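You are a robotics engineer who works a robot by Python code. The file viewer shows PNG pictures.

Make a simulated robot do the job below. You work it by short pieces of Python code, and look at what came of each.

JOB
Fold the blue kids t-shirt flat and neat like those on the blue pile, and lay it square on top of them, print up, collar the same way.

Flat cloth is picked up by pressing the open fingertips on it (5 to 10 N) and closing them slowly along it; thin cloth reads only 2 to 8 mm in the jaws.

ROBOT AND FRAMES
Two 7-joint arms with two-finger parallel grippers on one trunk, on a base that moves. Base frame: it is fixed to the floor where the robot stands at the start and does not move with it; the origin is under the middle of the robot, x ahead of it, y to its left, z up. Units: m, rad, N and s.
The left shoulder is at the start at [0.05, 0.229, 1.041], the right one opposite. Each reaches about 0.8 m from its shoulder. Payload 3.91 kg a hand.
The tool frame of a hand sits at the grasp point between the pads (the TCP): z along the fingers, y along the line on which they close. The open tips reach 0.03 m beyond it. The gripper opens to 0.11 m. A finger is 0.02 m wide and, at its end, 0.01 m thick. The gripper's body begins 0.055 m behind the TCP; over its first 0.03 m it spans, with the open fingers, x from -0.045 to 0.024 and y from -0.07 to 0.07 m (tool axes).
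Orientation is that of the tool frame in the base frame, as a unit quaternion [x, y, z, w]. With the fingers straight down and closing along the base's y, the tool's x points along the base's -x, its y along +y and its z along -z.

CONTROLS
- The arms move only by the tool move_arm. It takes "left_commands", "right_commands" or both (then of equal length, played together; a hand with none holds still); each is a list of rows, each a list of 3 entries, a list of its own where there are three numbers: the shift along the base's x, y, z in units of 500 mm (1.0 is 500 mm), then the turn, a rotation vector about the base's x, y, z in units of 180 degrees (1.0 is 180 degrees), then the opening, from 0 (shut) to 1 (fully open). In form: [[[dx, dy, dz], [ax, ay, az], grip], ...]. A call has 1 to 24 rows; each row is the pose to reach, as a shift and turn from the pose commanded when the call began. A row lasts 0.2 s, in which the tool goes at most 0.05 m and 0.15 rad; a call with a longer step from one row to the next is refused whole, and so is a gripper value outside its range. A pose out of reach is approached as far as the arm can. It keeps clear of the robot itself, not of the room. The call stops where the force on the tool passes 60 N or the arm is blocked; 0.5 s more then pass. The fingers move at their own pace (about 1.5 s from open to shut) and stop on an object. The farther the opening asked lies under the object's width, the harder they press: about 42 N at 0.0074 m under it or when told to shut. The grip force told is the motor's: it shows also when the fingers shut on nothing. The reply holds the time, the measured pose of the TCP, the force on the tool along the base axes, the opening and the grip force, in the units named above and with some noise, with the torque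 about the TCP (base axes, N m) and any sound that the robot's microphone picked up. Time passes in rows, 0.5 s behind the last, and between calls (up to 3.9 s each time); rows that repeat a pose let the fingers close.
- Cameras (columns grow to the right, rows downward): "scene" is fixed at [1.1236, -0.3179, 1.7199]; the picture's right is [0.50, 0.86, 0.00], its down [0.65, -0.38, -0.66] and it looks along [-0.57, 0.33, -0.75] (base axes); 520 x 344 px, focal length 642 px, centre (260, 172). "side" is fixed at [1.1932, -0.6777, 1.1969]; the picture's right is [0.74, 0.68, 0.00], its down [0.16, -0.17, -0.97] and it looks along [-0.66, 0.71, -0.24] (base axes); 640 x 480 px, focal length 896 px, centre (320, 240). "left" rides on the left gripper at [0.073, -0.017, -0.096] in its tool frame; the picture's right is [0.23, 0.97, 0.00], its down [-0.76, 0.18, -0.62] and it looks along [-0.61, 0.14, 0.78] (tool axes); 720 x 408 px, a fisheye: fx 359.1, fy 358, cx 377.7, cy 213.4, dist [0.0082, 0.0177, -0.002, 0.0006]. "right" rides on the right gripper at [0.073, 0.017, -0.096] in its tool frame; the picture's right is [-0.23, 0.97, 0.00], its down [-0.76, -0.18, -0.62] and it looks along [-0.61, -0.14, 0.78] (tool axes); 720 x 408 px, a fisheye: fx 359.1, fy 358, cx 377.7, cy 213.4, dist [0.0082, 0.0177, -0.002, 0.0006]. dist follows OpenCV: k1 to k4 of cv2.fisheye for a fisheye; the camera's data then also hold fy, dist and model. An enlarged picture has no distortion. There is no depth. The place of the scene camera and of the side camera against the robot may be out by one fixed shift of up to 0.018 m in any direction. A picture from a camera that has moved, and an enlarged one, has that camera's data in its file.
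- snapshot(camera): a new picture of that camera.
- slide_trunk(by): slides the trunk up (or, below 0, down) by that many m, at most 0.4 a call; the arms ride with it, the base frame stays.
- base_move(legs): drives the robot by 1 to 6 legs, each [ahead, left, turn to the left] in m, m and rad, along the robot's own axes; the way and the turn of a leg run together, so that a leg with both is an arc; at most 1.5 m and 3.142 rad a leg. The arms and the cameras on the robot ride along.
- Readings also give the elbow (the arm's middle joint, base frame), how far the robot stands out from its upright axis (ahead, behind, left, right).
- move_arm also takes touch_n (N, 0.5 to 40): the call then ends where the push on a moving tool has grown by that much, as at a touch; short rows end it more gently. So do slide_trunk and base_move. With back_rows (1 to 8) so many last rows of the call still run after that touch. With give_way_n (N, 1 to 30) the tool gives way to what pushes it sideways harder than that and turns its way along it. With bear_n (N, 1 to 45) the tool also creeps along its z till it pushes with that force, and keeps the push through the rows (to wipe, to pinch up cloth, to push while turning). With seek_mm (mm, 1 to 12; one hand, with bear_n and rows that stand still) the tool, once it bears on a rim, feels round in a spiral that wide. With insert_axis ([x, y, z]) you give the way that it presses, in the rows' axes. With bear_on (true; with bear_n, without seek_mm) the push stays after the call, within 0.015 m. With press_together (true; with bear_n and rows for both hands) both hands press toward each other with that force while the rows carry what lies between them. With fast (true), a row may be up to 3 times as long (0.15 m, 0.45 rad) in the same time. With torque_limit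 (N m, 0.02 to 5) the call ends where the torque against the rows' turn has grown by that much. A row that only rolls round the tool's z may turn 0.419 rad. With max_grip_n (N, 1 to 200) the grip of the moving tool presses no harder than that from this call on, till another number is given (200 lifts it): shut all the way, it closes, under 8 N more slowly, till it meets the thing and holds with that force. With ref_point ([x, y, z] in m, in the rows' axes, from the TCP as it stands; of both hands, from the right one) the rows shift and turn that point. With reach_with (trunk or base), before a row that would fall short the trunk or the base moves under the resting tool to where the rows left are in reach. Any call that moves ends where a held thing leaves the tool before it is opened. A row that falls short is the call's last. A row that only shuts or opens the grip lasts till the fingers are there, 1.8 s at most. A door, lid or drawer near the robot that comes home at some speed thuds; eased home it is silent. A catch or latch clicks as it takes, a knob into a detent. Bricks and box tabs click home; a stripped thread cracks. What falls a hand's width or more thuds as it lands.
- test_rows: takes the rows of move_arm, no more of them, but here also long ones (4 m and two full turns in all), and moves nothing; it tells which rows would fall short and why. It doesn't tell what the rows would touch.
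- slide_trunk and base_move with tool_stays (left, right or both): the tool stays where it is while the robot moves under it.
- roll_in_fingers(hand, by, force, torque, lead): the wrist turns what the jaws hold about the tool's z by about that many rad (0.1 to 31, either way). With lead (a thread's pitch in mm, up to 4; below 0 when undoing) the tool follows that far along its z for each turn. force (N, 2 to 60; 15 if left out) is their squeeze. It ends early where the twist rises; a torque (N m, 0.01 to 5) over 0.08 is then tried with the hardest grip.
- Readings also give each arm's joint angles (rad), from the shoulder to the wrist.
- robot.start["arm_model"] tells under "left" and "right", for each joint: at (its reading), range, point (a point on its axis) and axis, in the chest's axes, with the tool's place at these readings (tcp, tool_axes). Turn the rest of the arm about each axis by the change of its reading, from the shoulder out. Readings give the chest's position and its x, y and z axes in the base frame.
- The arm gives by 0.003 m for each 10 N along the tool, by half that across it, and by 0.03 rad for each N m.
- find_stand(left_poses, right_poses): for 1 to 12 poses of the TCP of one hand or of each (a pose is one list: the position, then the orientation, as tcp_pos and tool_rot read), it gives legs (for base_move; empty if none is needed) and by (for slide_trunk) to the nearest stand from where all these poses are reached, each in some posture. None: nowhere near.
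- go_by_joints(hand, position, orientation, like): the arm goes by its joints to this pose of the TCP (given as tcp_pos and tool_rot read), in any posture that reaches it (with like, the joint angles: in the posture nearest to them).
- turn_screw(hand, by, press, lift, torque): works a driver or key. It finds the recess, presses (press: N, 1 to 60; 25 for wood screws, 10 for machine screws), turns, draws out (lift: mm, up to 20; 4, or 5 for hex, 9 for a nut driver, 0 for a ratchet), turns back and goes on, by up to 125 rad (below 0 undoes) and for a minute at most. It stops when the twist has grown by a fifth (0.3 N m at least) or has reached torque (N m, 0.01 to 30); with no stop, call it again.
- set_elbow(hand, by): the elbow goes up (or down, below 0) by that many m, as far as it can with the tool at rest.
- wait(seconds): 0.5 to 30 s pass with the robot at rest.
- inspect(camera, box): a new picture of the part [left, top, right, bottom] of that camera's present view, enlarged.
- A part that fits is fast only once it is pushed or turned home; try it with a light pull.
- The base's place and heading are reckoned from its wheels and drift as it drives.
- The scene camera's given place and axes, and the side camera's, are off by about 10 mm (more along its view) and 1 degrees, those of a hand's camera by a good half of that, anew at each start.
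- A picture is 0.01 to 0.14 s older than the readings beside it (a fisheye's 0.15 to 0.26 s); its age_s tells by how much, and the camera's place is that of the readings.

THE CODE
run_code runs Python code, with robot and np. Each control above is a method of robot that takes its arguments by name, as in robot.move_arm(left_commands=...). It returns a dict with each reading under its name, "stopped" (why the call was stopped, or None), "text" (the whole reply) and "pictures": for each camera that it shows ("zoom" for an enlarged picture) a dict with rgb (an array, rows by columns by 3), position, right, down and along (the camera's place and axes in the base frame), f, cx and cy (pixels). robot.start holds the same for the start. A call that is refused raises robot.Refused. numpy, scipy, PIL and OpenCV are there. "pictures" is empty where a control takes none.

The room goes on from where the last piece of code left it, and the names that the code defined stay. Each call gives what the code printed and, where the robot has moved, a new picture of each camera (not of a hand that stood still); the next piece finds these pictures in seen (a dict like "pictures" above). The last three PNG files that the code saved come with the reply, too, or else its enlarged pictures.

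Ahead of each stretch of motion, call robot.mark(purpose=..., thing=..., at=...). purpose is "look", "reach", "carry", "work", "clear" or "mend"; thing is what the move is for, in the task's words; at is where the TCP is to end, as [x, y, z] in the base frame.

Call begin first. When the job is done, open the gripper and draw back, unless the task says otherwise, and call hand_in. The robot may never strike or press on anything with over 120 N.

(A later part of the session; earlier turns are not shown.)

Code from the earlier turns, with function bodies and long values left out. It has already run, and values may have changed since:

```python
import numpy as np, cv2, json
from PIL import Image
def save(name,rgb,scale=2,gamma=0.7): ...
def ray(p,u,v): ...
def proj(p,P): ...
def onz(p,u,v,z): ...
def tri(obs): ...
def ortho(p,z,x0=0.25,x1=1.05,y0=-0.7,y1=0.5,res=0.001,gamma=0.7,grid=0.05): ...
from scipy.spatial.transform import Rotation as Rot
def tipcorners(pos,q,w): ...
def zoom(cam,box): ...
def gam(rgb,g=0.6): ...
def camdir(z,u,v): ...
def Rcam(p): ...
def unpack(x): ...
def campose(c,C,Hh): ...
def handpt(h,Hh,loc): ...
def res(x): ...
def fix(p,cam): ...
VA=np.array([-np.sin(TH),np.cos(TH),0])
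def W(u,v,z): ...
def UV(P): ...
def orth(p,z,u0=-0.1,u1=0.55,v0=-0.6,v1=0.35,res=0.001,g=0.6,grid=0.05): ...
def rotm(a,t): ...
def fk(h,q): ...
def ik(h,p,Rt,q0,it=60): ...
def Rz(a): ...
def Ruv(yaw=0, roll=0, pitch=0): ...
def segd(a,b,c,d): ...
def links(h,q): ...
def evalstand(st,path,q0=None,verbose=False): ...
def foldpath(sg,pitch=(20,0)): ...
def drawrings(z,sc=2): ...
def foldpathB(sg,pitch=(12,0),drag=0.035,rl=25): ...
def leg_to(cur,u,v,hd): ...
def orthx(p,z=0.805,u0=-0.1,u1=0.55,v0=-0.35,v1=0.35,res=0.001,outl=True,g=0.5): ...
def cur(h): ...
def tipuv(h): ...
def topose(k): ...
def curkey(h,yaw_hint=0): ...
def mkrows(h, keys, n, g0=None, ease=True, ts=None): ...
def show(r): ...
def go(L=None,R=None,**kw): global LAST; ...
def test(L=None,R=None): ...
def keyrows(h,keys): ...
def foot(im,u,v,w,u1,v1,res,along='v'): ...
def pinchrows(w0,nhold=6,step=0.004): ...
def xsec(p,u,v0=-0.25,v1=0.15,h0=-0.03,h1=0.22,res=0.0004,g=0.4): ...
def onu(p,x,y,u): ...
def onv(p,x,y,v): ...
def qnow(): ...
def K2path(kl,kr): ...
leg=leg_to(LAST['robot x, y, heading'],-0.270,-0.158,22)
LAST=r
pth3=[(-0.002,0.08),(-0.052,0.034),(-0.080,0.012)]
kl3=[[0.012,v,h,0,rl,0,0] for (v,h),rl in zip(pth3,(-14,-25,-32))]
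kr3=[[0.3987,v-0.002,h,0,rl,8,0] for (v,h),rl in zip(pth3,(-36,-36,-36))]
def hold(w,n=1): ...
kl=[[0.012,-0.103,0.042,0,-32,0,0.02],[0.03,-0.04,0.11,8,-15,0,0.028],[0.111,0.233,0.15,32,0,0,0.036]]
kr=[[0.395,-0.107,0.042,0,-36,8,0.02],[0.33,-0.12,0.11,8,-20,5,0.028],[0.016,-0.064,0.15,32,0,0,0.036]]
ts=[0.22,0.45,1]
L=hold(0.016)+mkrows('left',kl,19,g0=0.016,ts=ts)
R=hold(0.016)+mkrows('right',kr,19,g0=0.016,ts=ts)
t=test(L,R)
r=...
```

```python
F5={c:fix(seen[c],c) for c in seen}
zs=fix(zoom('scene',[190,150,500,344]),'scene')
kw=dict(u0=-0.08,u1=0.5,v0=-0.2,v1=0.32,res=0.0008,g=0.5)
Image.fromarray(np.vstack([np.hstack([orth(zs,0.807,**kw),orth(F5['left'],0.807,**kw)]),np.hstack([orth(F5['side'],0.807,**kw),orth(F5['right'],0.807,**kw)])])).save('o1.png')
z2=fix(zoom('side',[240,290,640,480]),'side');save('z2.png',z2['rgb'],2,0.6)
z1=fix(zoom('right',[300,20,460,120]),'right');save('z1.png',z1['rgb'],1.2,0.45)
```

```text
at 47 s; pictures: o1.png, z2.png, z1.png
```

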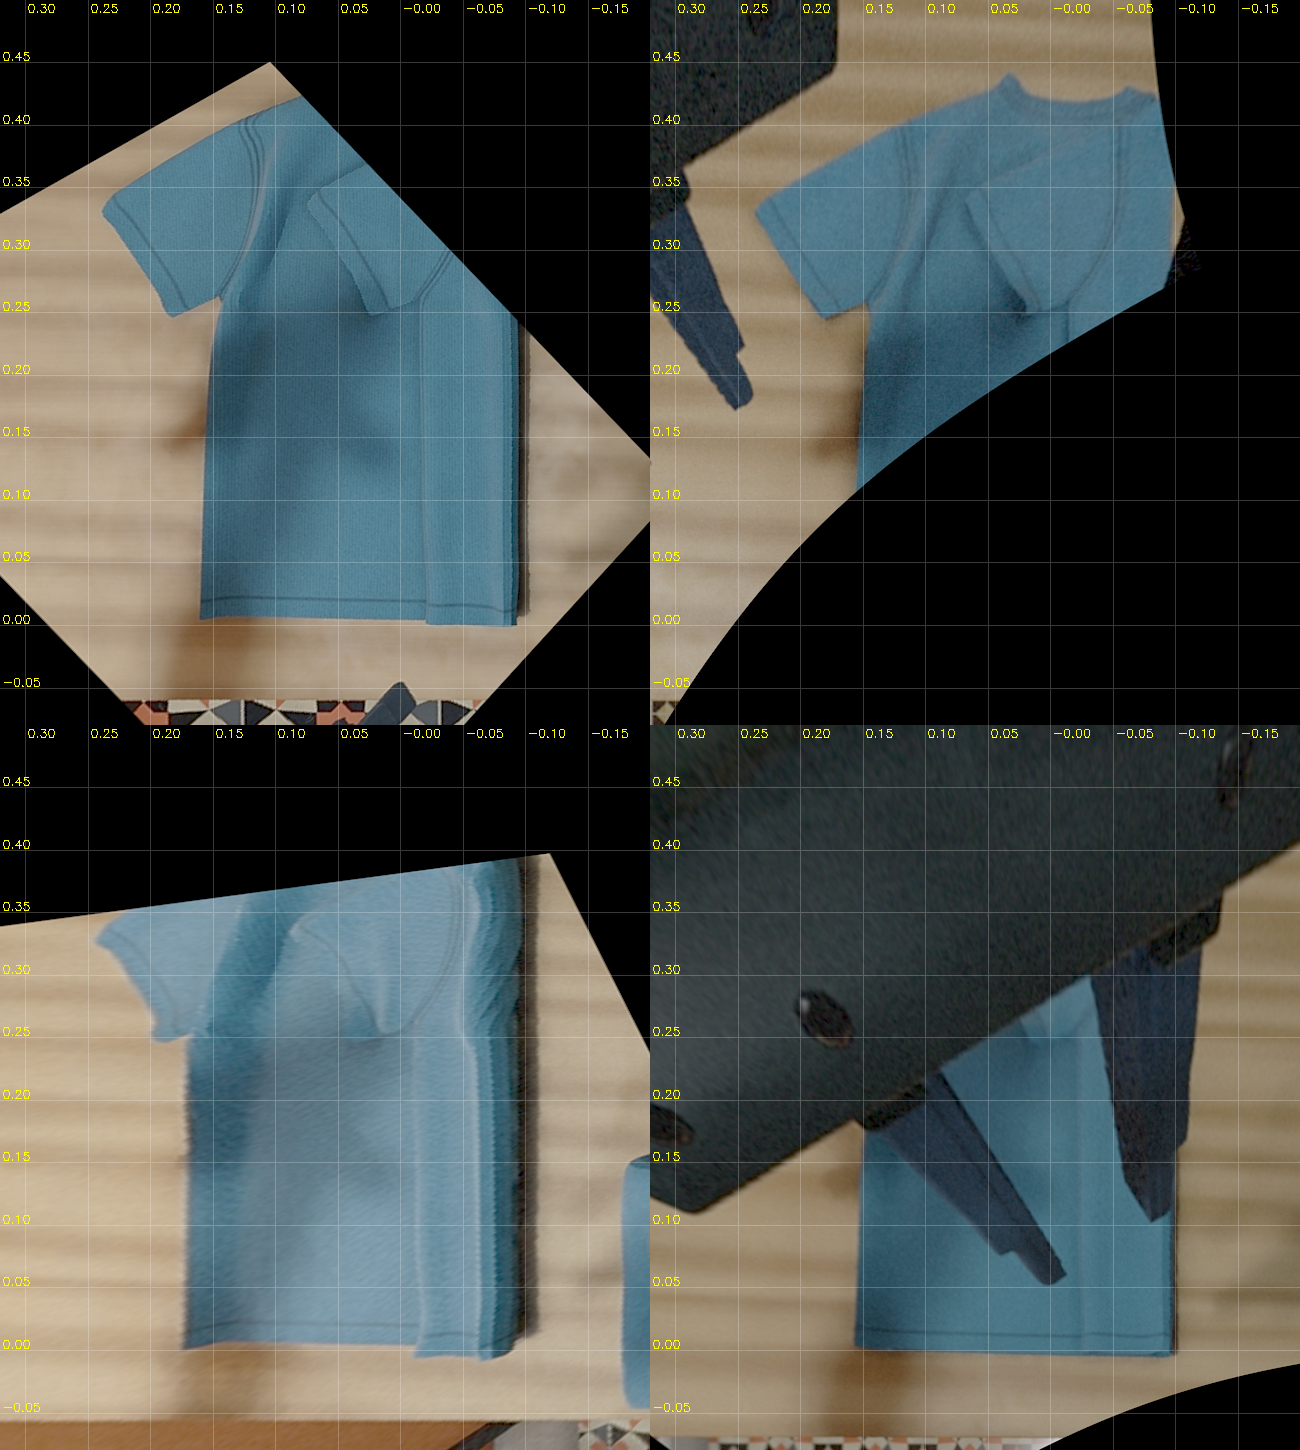

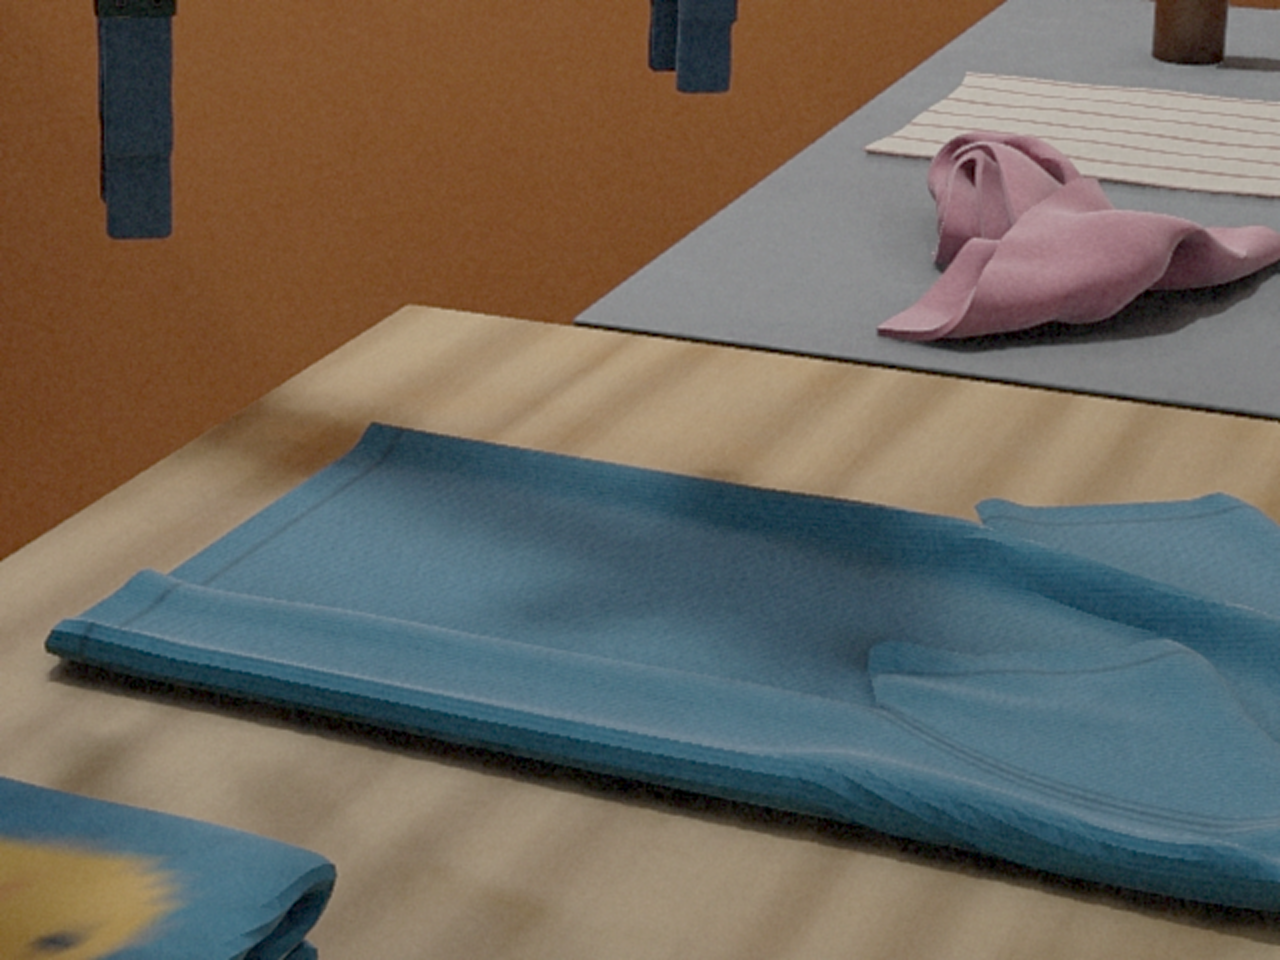

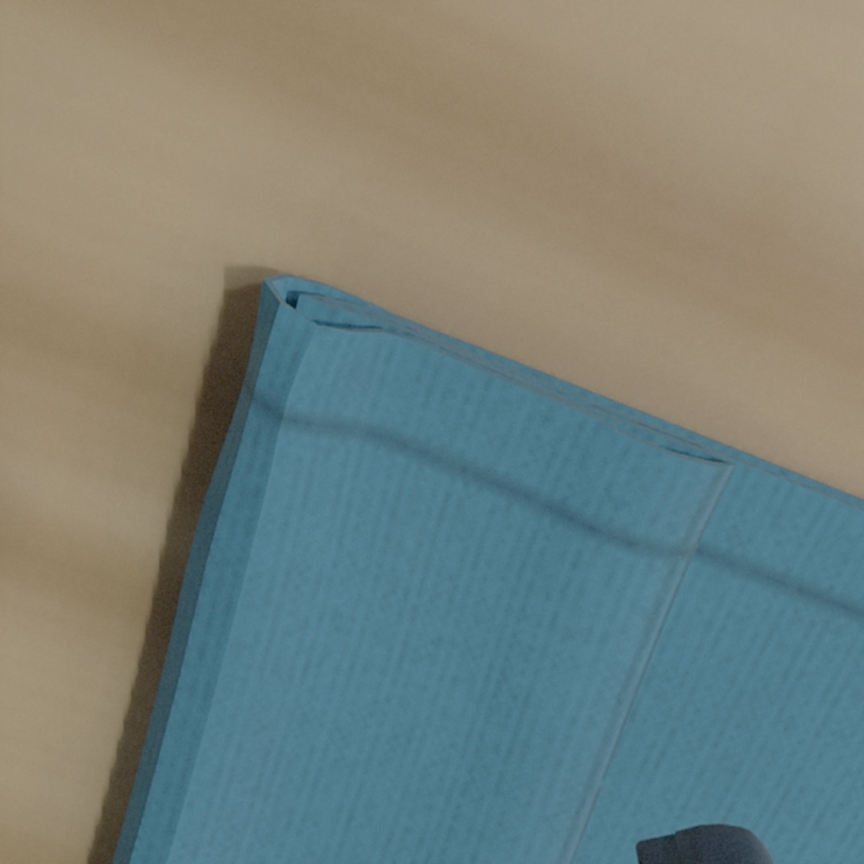

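```python
def vrows(h,st,keys):
    x,y,th=LAST['robot x, y, heading'];Rc=Rz(np.degrees(th));oc=np.array([x,y,0.])
    Rs=Rz(16+st[2]);os_=W(st[0],st[1],0);p0,R0=cur(h);rows=[]
    for k in keys:
        p,R=topose(k);p=oc+Rc@Rs.T@(p-os_);R=Rc@Rs.T@R
        rows.append([((p-p0)/0.5).tolist(),(Rot.from_matrix(R@R0.T).as_rotvec()/np.pi).tolist(),0.2])
    return rows
def vtest(st,kl,kr):
    t=robot.test_rows(left_commands=vrows('left',st,kl),right_commands=vrows('right',st,kr))['text'];return t
kl=[[0.328,0.2,0.06,0,0,6],[0.328,0.2,0.003,0,0,6],[0.328,0.08,0.11,0,0,6],[0.328,-0.045,0.015,0,-12,6]]
kr=[[0.015,0.132,0.06,0,0,0],[0.015,0.132,0.003,0,0,0],[0.015,0.075,0.04,0,-12,0],[0.015,0.03,0.013,0,-30,0]]
for st in ((-0.25,0.06,0),(-0.25,0.10,-10),(-0.25,0.08,-10),(-0.26,0.12,-18),(-0.26,0.15,-25),(-0.24,0.04,0)):
    print(st,evalstand(st+(1.04,),K2path(kl,kr),qnow())[0],vtest(st,kl,kr)[:330])
print('B')
krB=[[0.328,0.2,0.06,0,0,6],[0.328,0.2,0.003,0,0,6],[0.328,0.08,0.11,0,-15,6],[0.328,-0.045,0.015,0,-35,6]]
klB=[[0.015,0.132,0.06,0,0,0],[0.015,0.132,0.003,0,0,0],[0.015,0.075,0.04,0,-8,0],[0.015,0.03,0.013,0,-15,0]]
for st in ((-0.26,-0.04,28),(-0.25,0.0,18),(-0.25,0.03,10),(-0.24,0.06,0)):
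    print(st,evalstand(st+(1.04,),K2path(klB,krB),qnow())[0],vtest(st,klB,krB)[:330])
```

```text
(-0.25, 0.06, 0) [0.161 0.065 0.03  0.227 0.265] left hand would fall short: row 4 (row 4: joint 2 at its end (1 is at the shoulder); short by 0.041 m and 0.052 rad; no clear posture reaches the last pose from here; it does with the base 0.1 m ahead and 0.0 to the left; it does with the tool turned by [0.314, -0.401, -0.105] rad about the base axes; with reach_with the robot l
(-0.25, 0.1, -10) [0.093 0.065 0.03  0.218 0.267] left hand would fall short: row 4 (row 4: joint 2 at its end (1 is at the shoulder); short by 0.012 m and 0.017 rad; no clear posture reaches the last pose from here; it does with the base 0.1 m ahead and 0.0 to the left; it does with the tool turned by [-0.349, -0.384, -0.052] rad about the base axes; with reach_with the robot 
(-0.25, 0.08, -10) [0.    0.394 0.076 0.203 0.266] every row is in reach
(-0.26, 0.12, -18) [0.    0.329 0.131 0.207 0.275] every row is in reach
(-0.26, 0.15, -25) [0.    0.499 0.291 0.233 0.275] every row is in reach
(-0.24, 0.04, 0) [0.068 0.32  0.03  0.213 0.255] left hand would fall short: row 4 (row 4: joint 2 at its end (1 is at the shoulder); short by 0.011 m and 0.017 rad; no clear posture reaches the last pose from here; it does with the base 0.1 m ahead and 0.0 to the left; it does with the tool turned by [-0.035, -0.262, -0.052] rad about the base axes; with reach_with the robot 
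B
(-0.26, -0.04, 28) [0.    0.665 0.223 0.219 0.274] every row is in reach
(-0.25, 0.0, 18) [0.    0.593 0.246 0.202 0.265] every row is in reach
(-0.25, 0.03, 10) [0.    0.371 0.064 0.164 0.265] every row is in reach
(-0.24, 0.06, 0) [0.126 0.182 0.03  0.183 0.255] right hand would fall short: row 1, 2 (row 1: joint 2 at its end (1 is at the shoulder); short by 0.021 m and 0.017 rad; another posture of the arm reaches the last pose; with reach_with the robot looks for a place from which the rows are in reach)
at 47 s; pictures: scene, side
```

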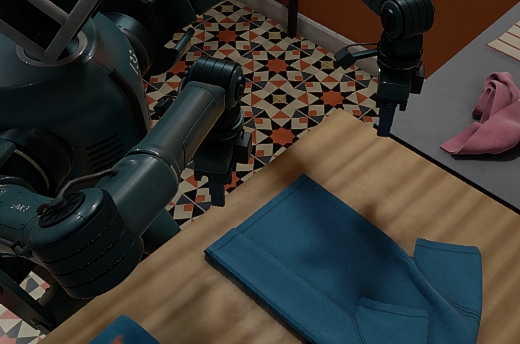

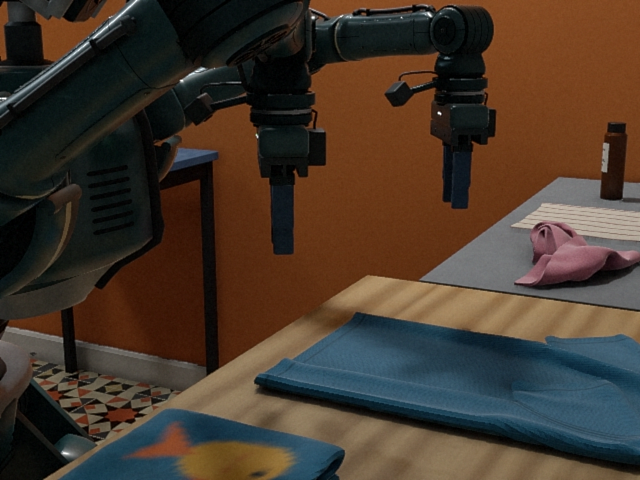

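```python
robot.mark(purpose='reach',thing='t-shirt, second sleeve and hem corner',at=W(0.328,0.205,0.835).tolist())
leg=leg_to(LAST['robot x, y, heading'],-0.255,-0.005,19);print(leg)
r=robot.base_move(legs=[leg]);LAST=r;show(r)
kl=[[0.05,0.30,0.125,18,0,0,0.036],[0.018,0.132,0.045,0,0,0,0.036]]
kr=[[0.22,0.095,0.125,14,0,3,0.038],[0.328,0.20,0.045,0,0,6,0.04]]
ts=[0.48,1]
L=mkrows('left',kl,13,ts=ts);R=mkrows('right',kr,13,ts=ts)
t=test(L,R)
if 'every row is in reach' in t:
    r=go(L,R)
```

```text
[0.06408195947365286, 0.13113581934798002, -0.06013476180198474]
stopped None clock 49.4
left [ 0.1461  0.3533  0.1493 28.6672  0.1518 -0.329 ] F [0.2, -0.5, -0.2] w 0.0356 g 0.1 q [2.021, 0.691, -1.822, 1.52, 1.915, -1.635, 0.963]
right [ 0.0345  0.0622  0.1494 28.4113  0.     -0.    ] F [0.2, -0.1, 0.2] w 0.0358 g 0.1 q [2.173, 0.38, -1.688, 2.072, -1.023, 1.417, -1.689]
chest [0.2667, -0.0586, 1.0408] [0.2645, -0.0637, 0.61]
every row is in reach
stopped None clock 52.4
left [ 0.0178  0.1318  0.0455  0.0981 -0.0317 -0.227 ] F [-0.2, -0.2, 0.0] w 0.0356 g 0.0 q [1.909, 0.414, -1.792, 2.18, 1.787, -1.333, 1.372]
right [0.3281 0.2    0.0448 0.2196 0.1528 6.1106] F [-0.3, 0.0, -0.1] w 0.0388 g 0.0 q [1.7, -0.194, -1.908, 0.485, -1.283, 1.464, -2.157]
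chest [0.2666, -0.0584, 1.0405] [0.2645, -0.0634, 0.609]
["left joints allow a turn about the tool's z of: [4.363, -2.443]", "right joints allow a turn about the tool's z of: [5.236, -0.873]"]
at 52 s; pictures: scene, right, left, side
```

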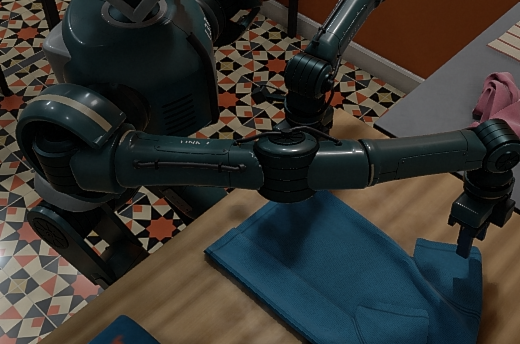

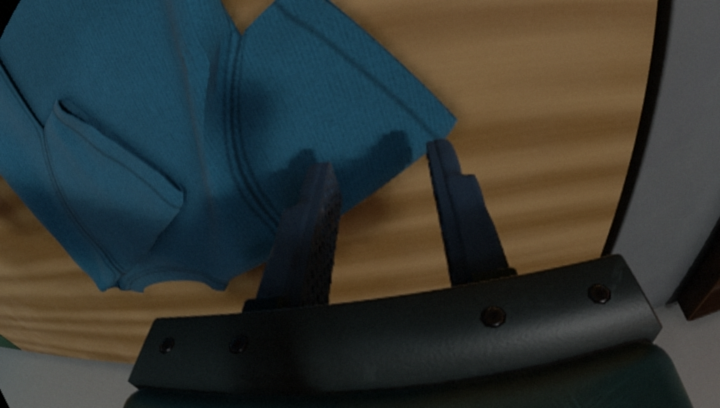

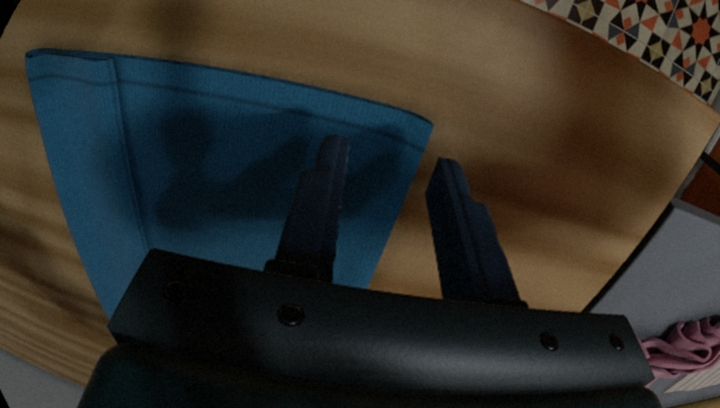

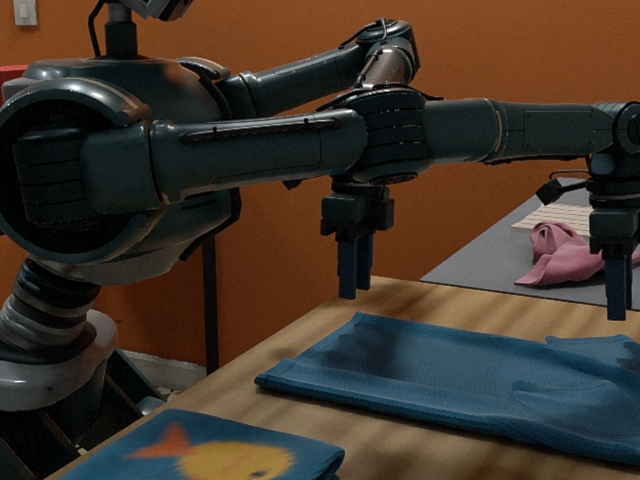

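```python
F6={c:fix(seen[c],c) for c in seen}
a=orth(F6['right'],0.807,0.21,0.47,-0.2,0.3,0.0004,0.5);foot(a,0.328,0.2,0.04,0.47,0.3,0.0004)
b=orth(F6['left'],0.807,-0.08,0.15,-0.2,0.3,0.0004,0.5);foot(b,0.018,0.132,0.036,0.15,0.3,0.0004)
Image.fromarray(np.vstack([a,b])).save('o1.png')
```

```text
at 52 s; pictures: o1.png
```

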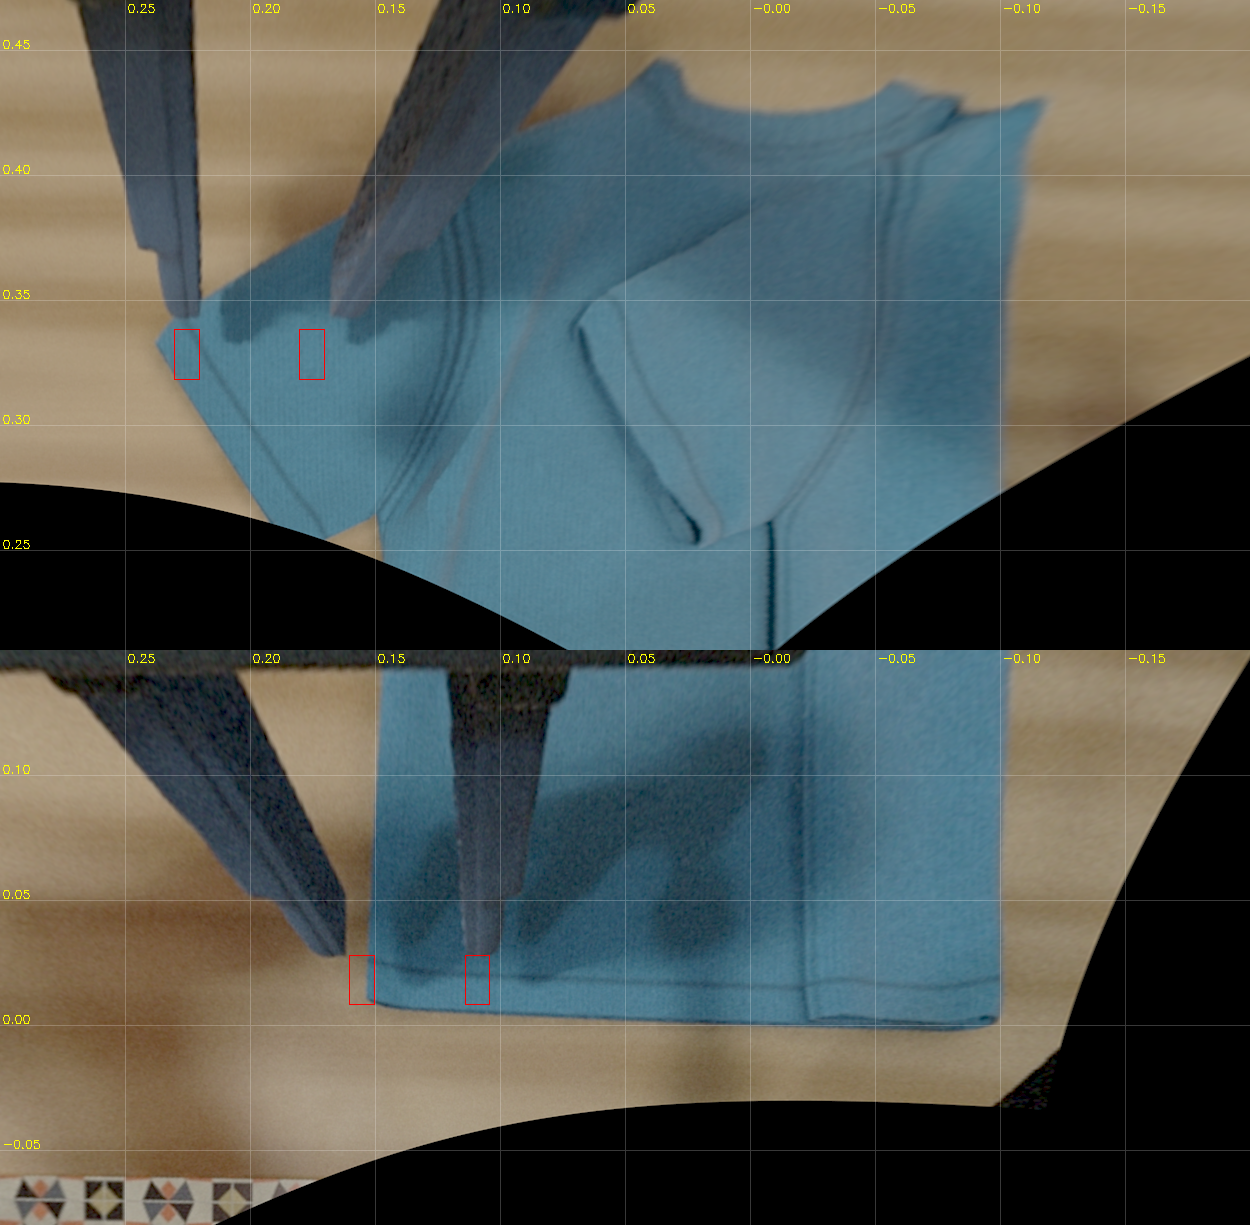

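```python
robot.mark(purpose='reach',thing='t-shirt, pinch second sleeve and hem corner',at=W(0.331,0.204,0.833).tolist())
L=mkrows('left',[[0.022,0.138,0.011,0,0,0,0.036]],3);R=mkrows('right',[[0.331,0.204,0.012,0,0,6,0.04]],3)
r=go(L,R)
def pinchrows2(w0,n=6,nhold=5,shift=np.zeros(3)):
    ws=[w0]*nhold+list(np.linspace(w0,0.013,n+1)[1:])+[0.0,0.0]
    return [[(np.array(shift)*min(1,(w0-w)/(w0-0.004))/0.5).tolist(),[0,0,0],float(w/0.11)] for w in ws]
r=go(pinchrows2(0.036,shift=-0.014*VA),pinchrows2(0.04),bear_n=8)
z1=zoom('left',[340,90,460,210]);save('z1.png',z1['rgb'],1.2,0.35)
z2=zoom('right',[290,60,470,220]);save('z2.png',z2['rgb'],1.2,0.45)
```

```text
stopped None clock 53.5
left [ 0.0221  0.1385  0.0104  0.0986 -0.3247  0.1611] F [0.2, -0.4, 0.4] w 0.0356 g 0.0 q [1.857, 0.41, -1.874, 2.178, 1.684, -1.276, 1.379]
right [ 0.3309  0.2044  0.0126 -0.2153 -0.2295  5.7085] F [-0.4, 0.2, -0.3] w 0.0388 g 0.0 q [1.627, -0.239, -1.918, 0.387, -1.295, 1.428, -2.19]
chest [0.2666, -0.0584, 1.0407] [0.2645, -0.0634, 0.609]
["left joints allow a turn about the tool's z of: [4.363, -1.571]", "right joints allow a turn about the tool's z of: [5.236, -0.698]"]
stopped None clock 56.3
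left [ 0.0219  0.1248  0.0022  0.0989 -0.3088  0.2746] F [-0.7, 1.4, 8.0] w 0.005 g 8.8 q [1.834, 0.36, -1.876, 2.161, 1.66, -1.267, 1.417]
right [ 0.3323  0.2042  0.004  -0.4536 -0.3145  5.8344] F [-0.7, 0.0, 6.6] w 0.002 g 41.8 q [1.604, -0.25, -1.92, 0.356, -1.3, 1.414, -2.206]
chest [0.2655, -0.0588, 1.0408] [0.2645, -0.0634, 0.609]
["left joints allow a turn about the tool's z of: [4.363, -1.571]", "right joints allow a turn about the tool's z of: [5.236, -0.698]"]
at 56 s; pictures: scene, right, left, side, z1.png, z2.png
```

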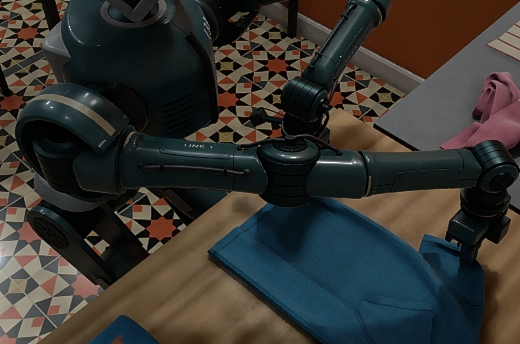

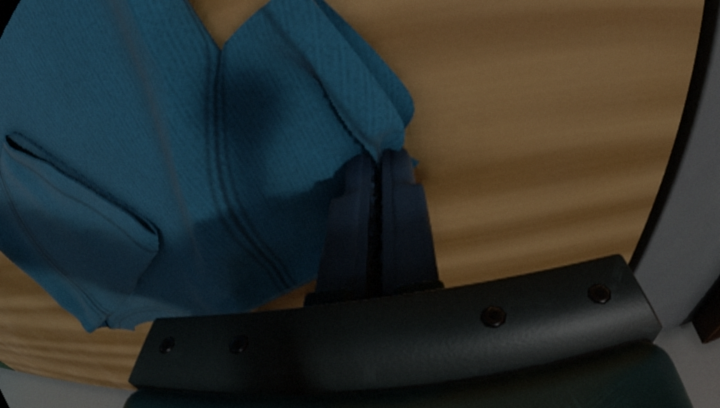

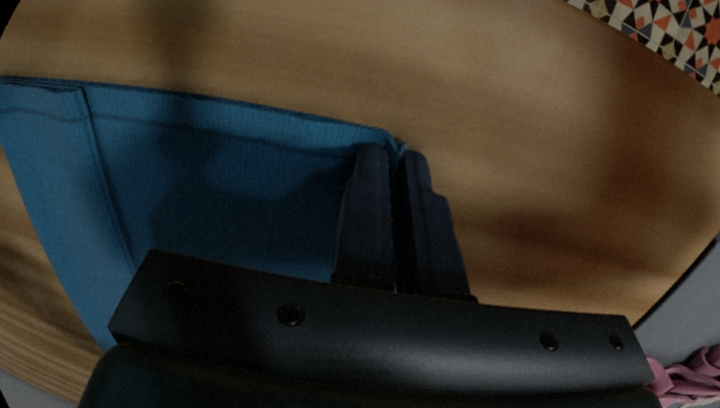

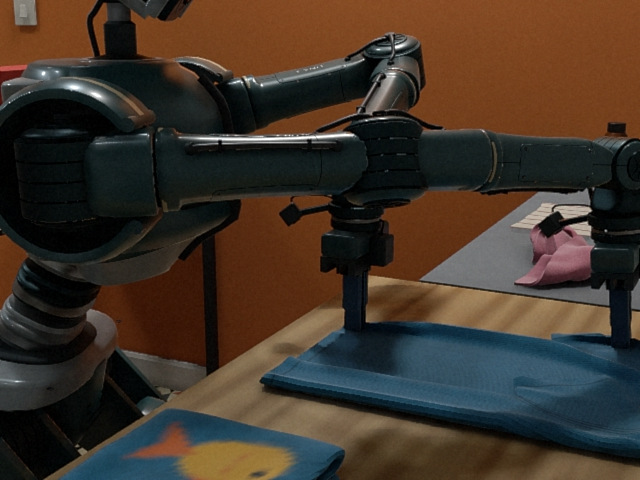

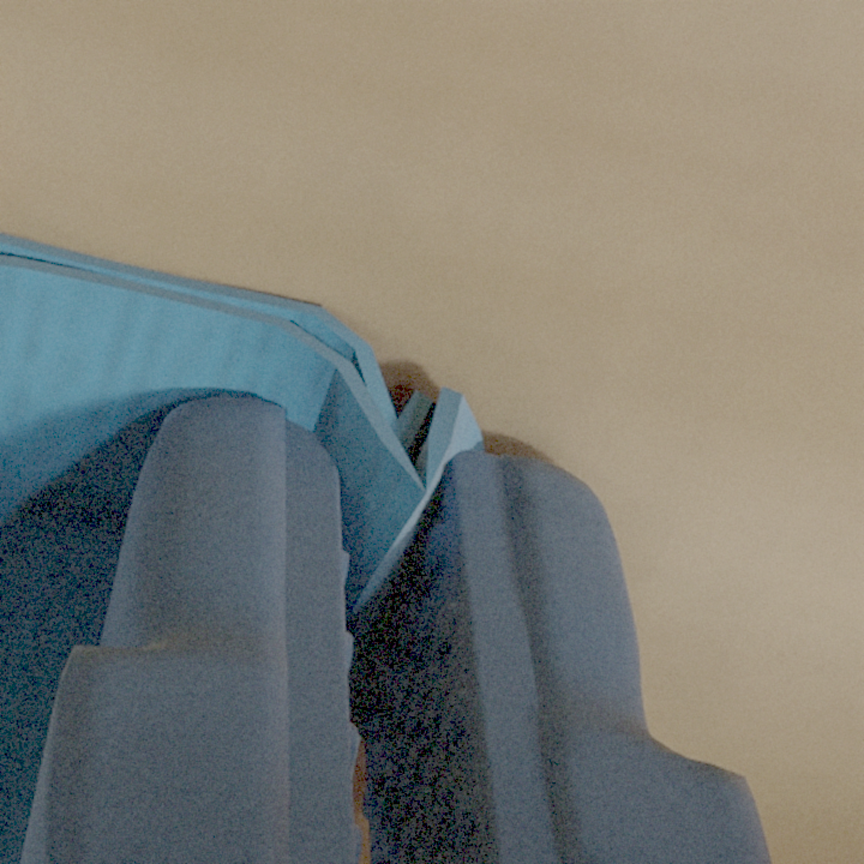

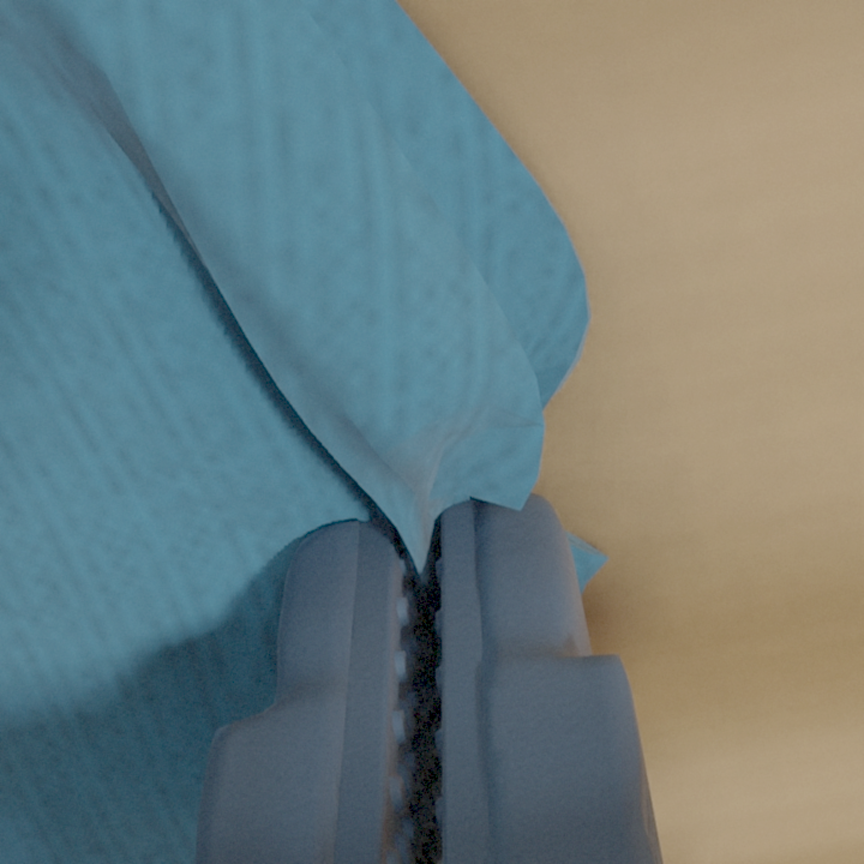

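```python
F7={c:fix(seen[c],c) for c in seen}
kw=dict(u0=-0.05,u1=0.48,v0=-0.15,v1=0.28,res=0.0007,g=0.5)
Image.fromarray(np.hstack([orth(F6['scene'],0.81,**kw),orth(F7['scene'],0.81,**kw)])).save('o1.png')
a=orth(F7['right'],0.807,0.21,0.47,-0.2,0.3,0.0005,0.5)
b=orth(F7['left'],0.807,-0.05,0.15,-0.2,0.3,0.0005,0.5)
Image.fromarray(np.vstack([a,b])).save('o2.png')
```

```text
at 56 s; pictures: o1.png, o2.png
```

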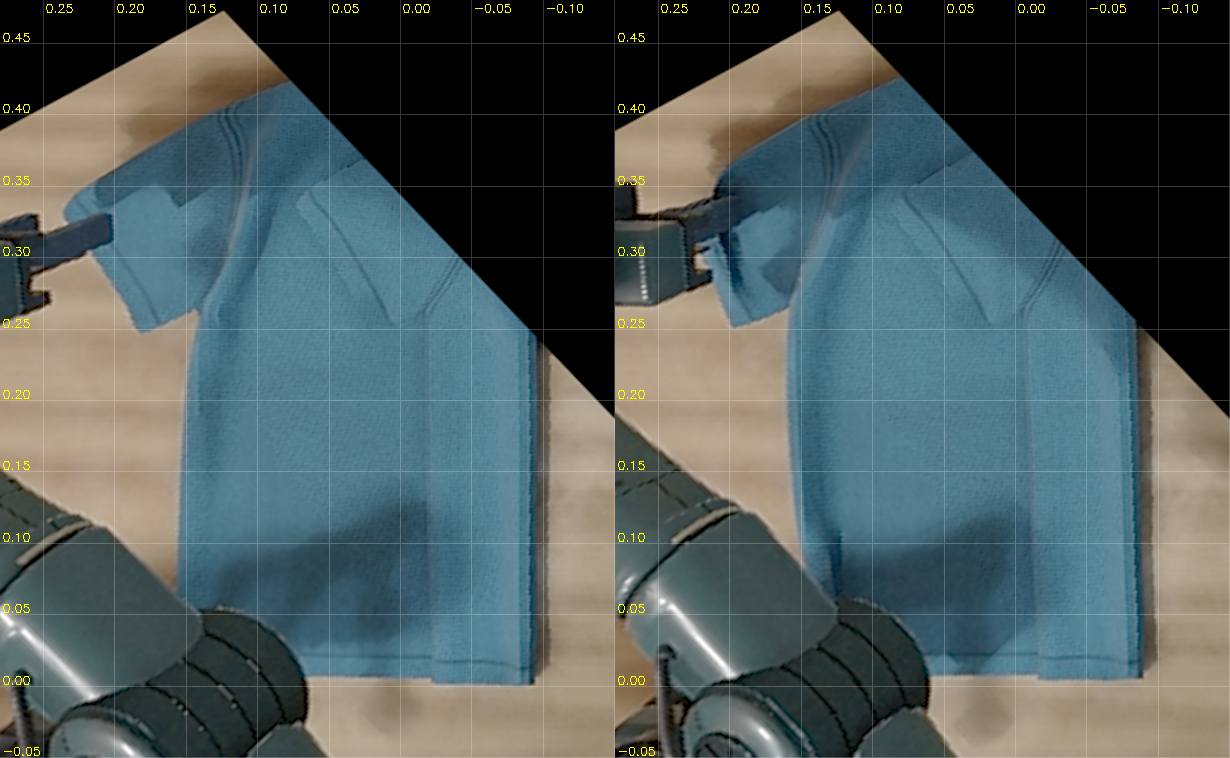

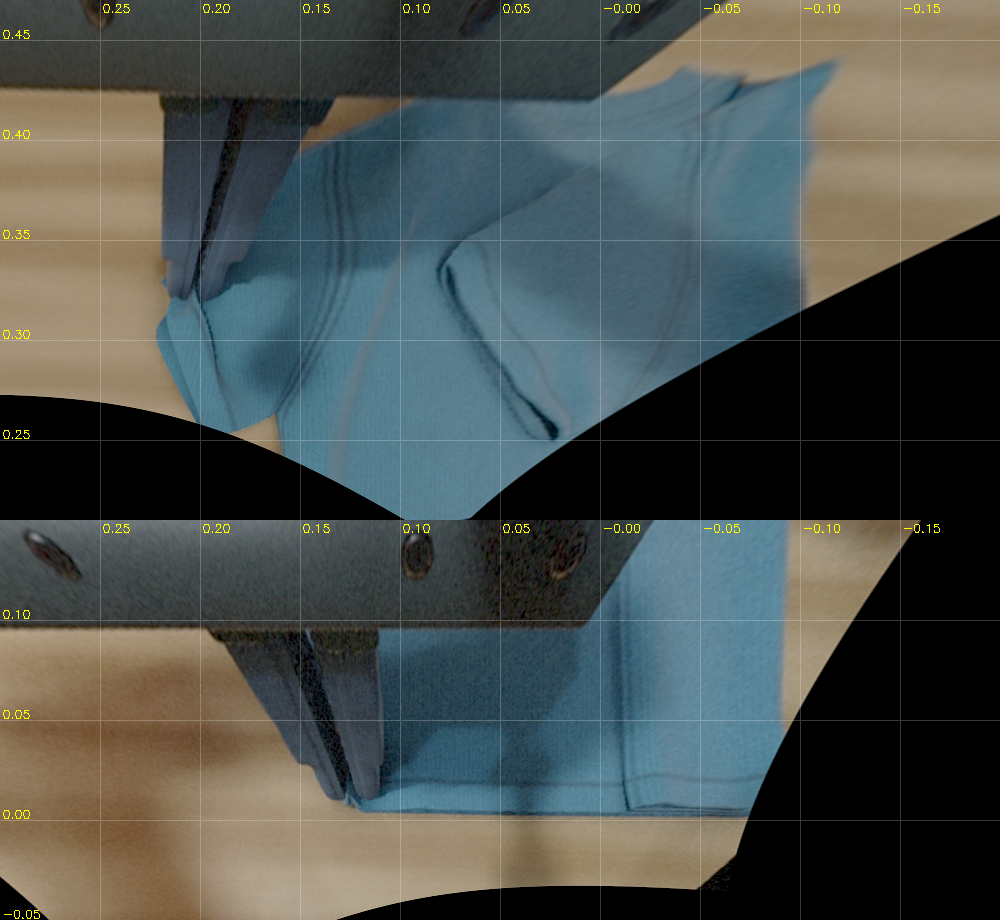

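```python
kl=[[0.022,0.114,0.022,0,-2,0,0],[0.022,0.092,0.034,0,-7,0,0],[0.022,0.070,0.029,0,-13,0,0],[0.022,0.057,0.017,0,-18,0,0]]
kr=[[0.332,0.166,0.068,0,-5,6,0],[0.332,0.092,0.104,0,-16,6,0],[0.332,0.020,0.078,0,-28,6,0],[0.332,-0.021,0.024,0,-36,6,0]]
ts=[0.25,0.5,0.75,1]
L=mkrows('left',kl,18,ts=ts);R=mkrows('right',kr,18,ts=ts)
t=test(L,R)
if 'every row is in reach' in t:
    robot.mark(purpose='work',thing='fold the second side of the t-shirt over',at=topose(kr[-1])[0].tolist())
    r=go(L,R)
    z1=fix(zoom('left',[250,70,520,260]),'left');save('z1.png',z1['rgb'],1.3,0.4)
    z2=fix(zoom('scene',[190,150,500,344]),'scene');save('z2.png',z2['rgb'],2.4,0.55)
```

```text
every row is in reach
stopped None clock 60.3
left [  0.0219   0.0572   0.0137  -0.0969 -17.5659  -0.1892] F [0.0, -0.1, 0.4] w 0.0048 g 8.4 q [1.897, -0.105, -1.847, 1.908, 1.803, -1.491, 1.585]
right [  0.3318  -0.0217   0.0192   0.2351 -35.8059   6.0934] F [-0.2, -0.1, 0.6] w 0.002 g 41.8 q [1.607, 0.986, -1.756, 1.625, -1.234, 0.853, -2.286]
chest [0.2664, -0.0585, 1.0407] [0.2645, -0.0634, 0.609]
["left joints allow a turn about the tool's z of: [4.538, -1.571]", "right joints allow a turn about the tool's z of: [5.585, -0.698]"]
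at 61 s; pictures: scene, right, left, side, z1.png, z2.png
```

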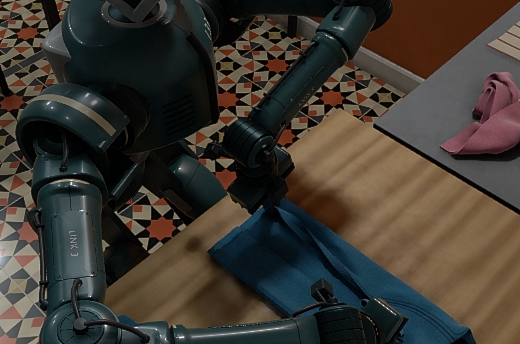

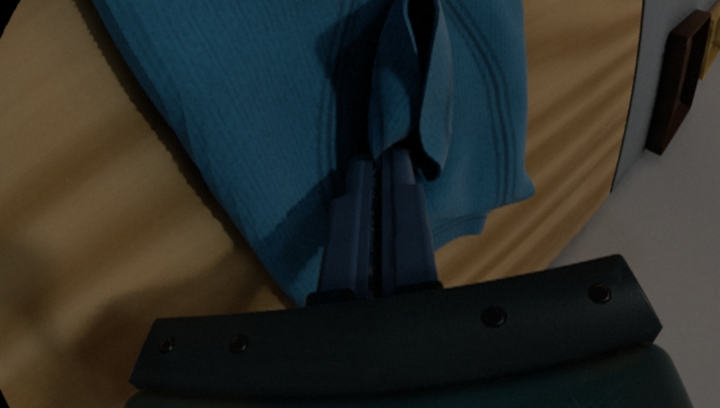

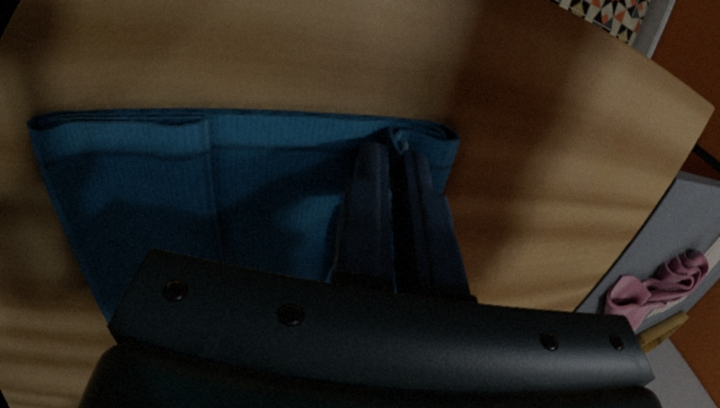

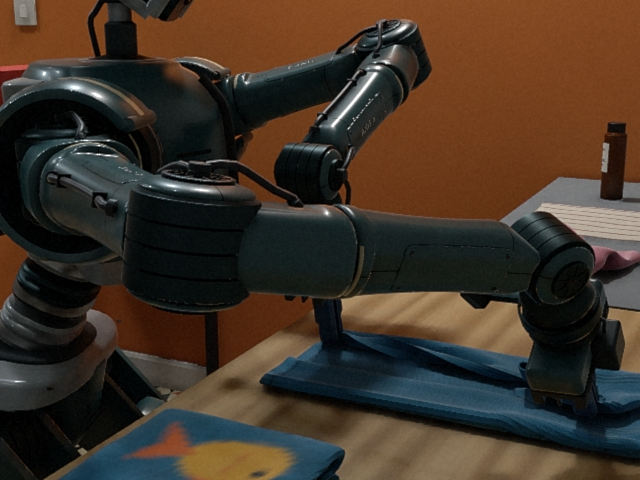

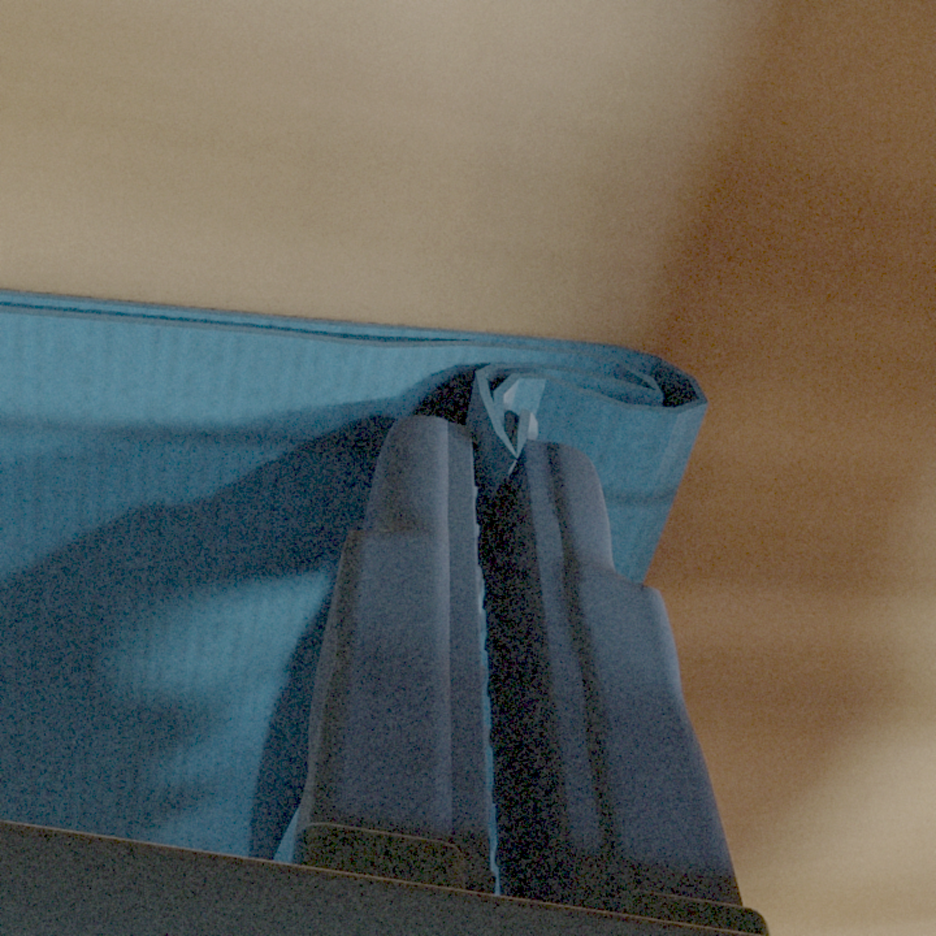

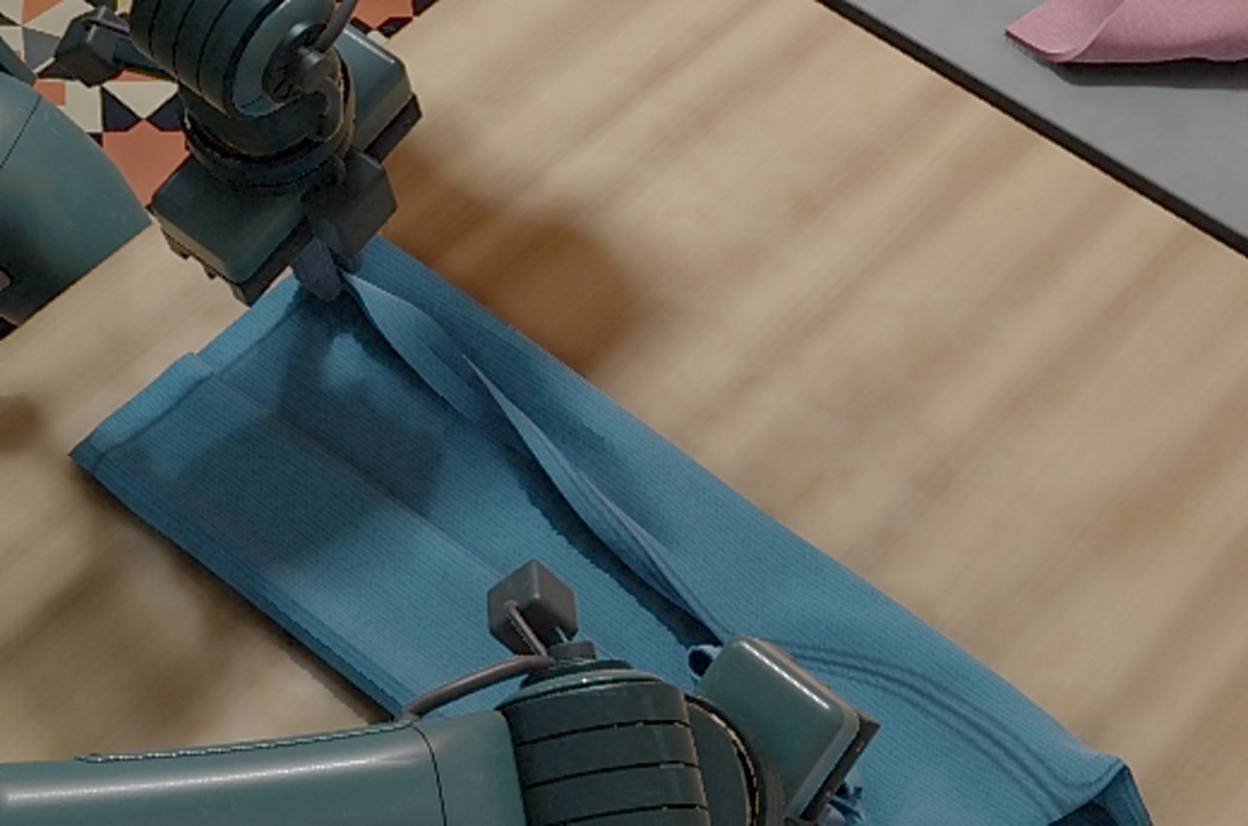

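```python
F8={c:fix(seen[c],c) for c in seen}
kw=dict(u0=-0.05,u1=0.48,v0=-0.15,v1=0.18,res=0.0006,g=0.5)
Image.fromarray(np.hstack([orth(z2,0.809,**kw),orth(F8['right'],0.81,**kw),orth(F8['left'],0.81,**kw)])).save('o1.png')
z3=fix(zoom('right',[280,0,560,280]),'right');save('z3.png',z3['rgb'],1.3,0.45)
```

```text
at 61 s; pictures: o1.png, z3.png
```

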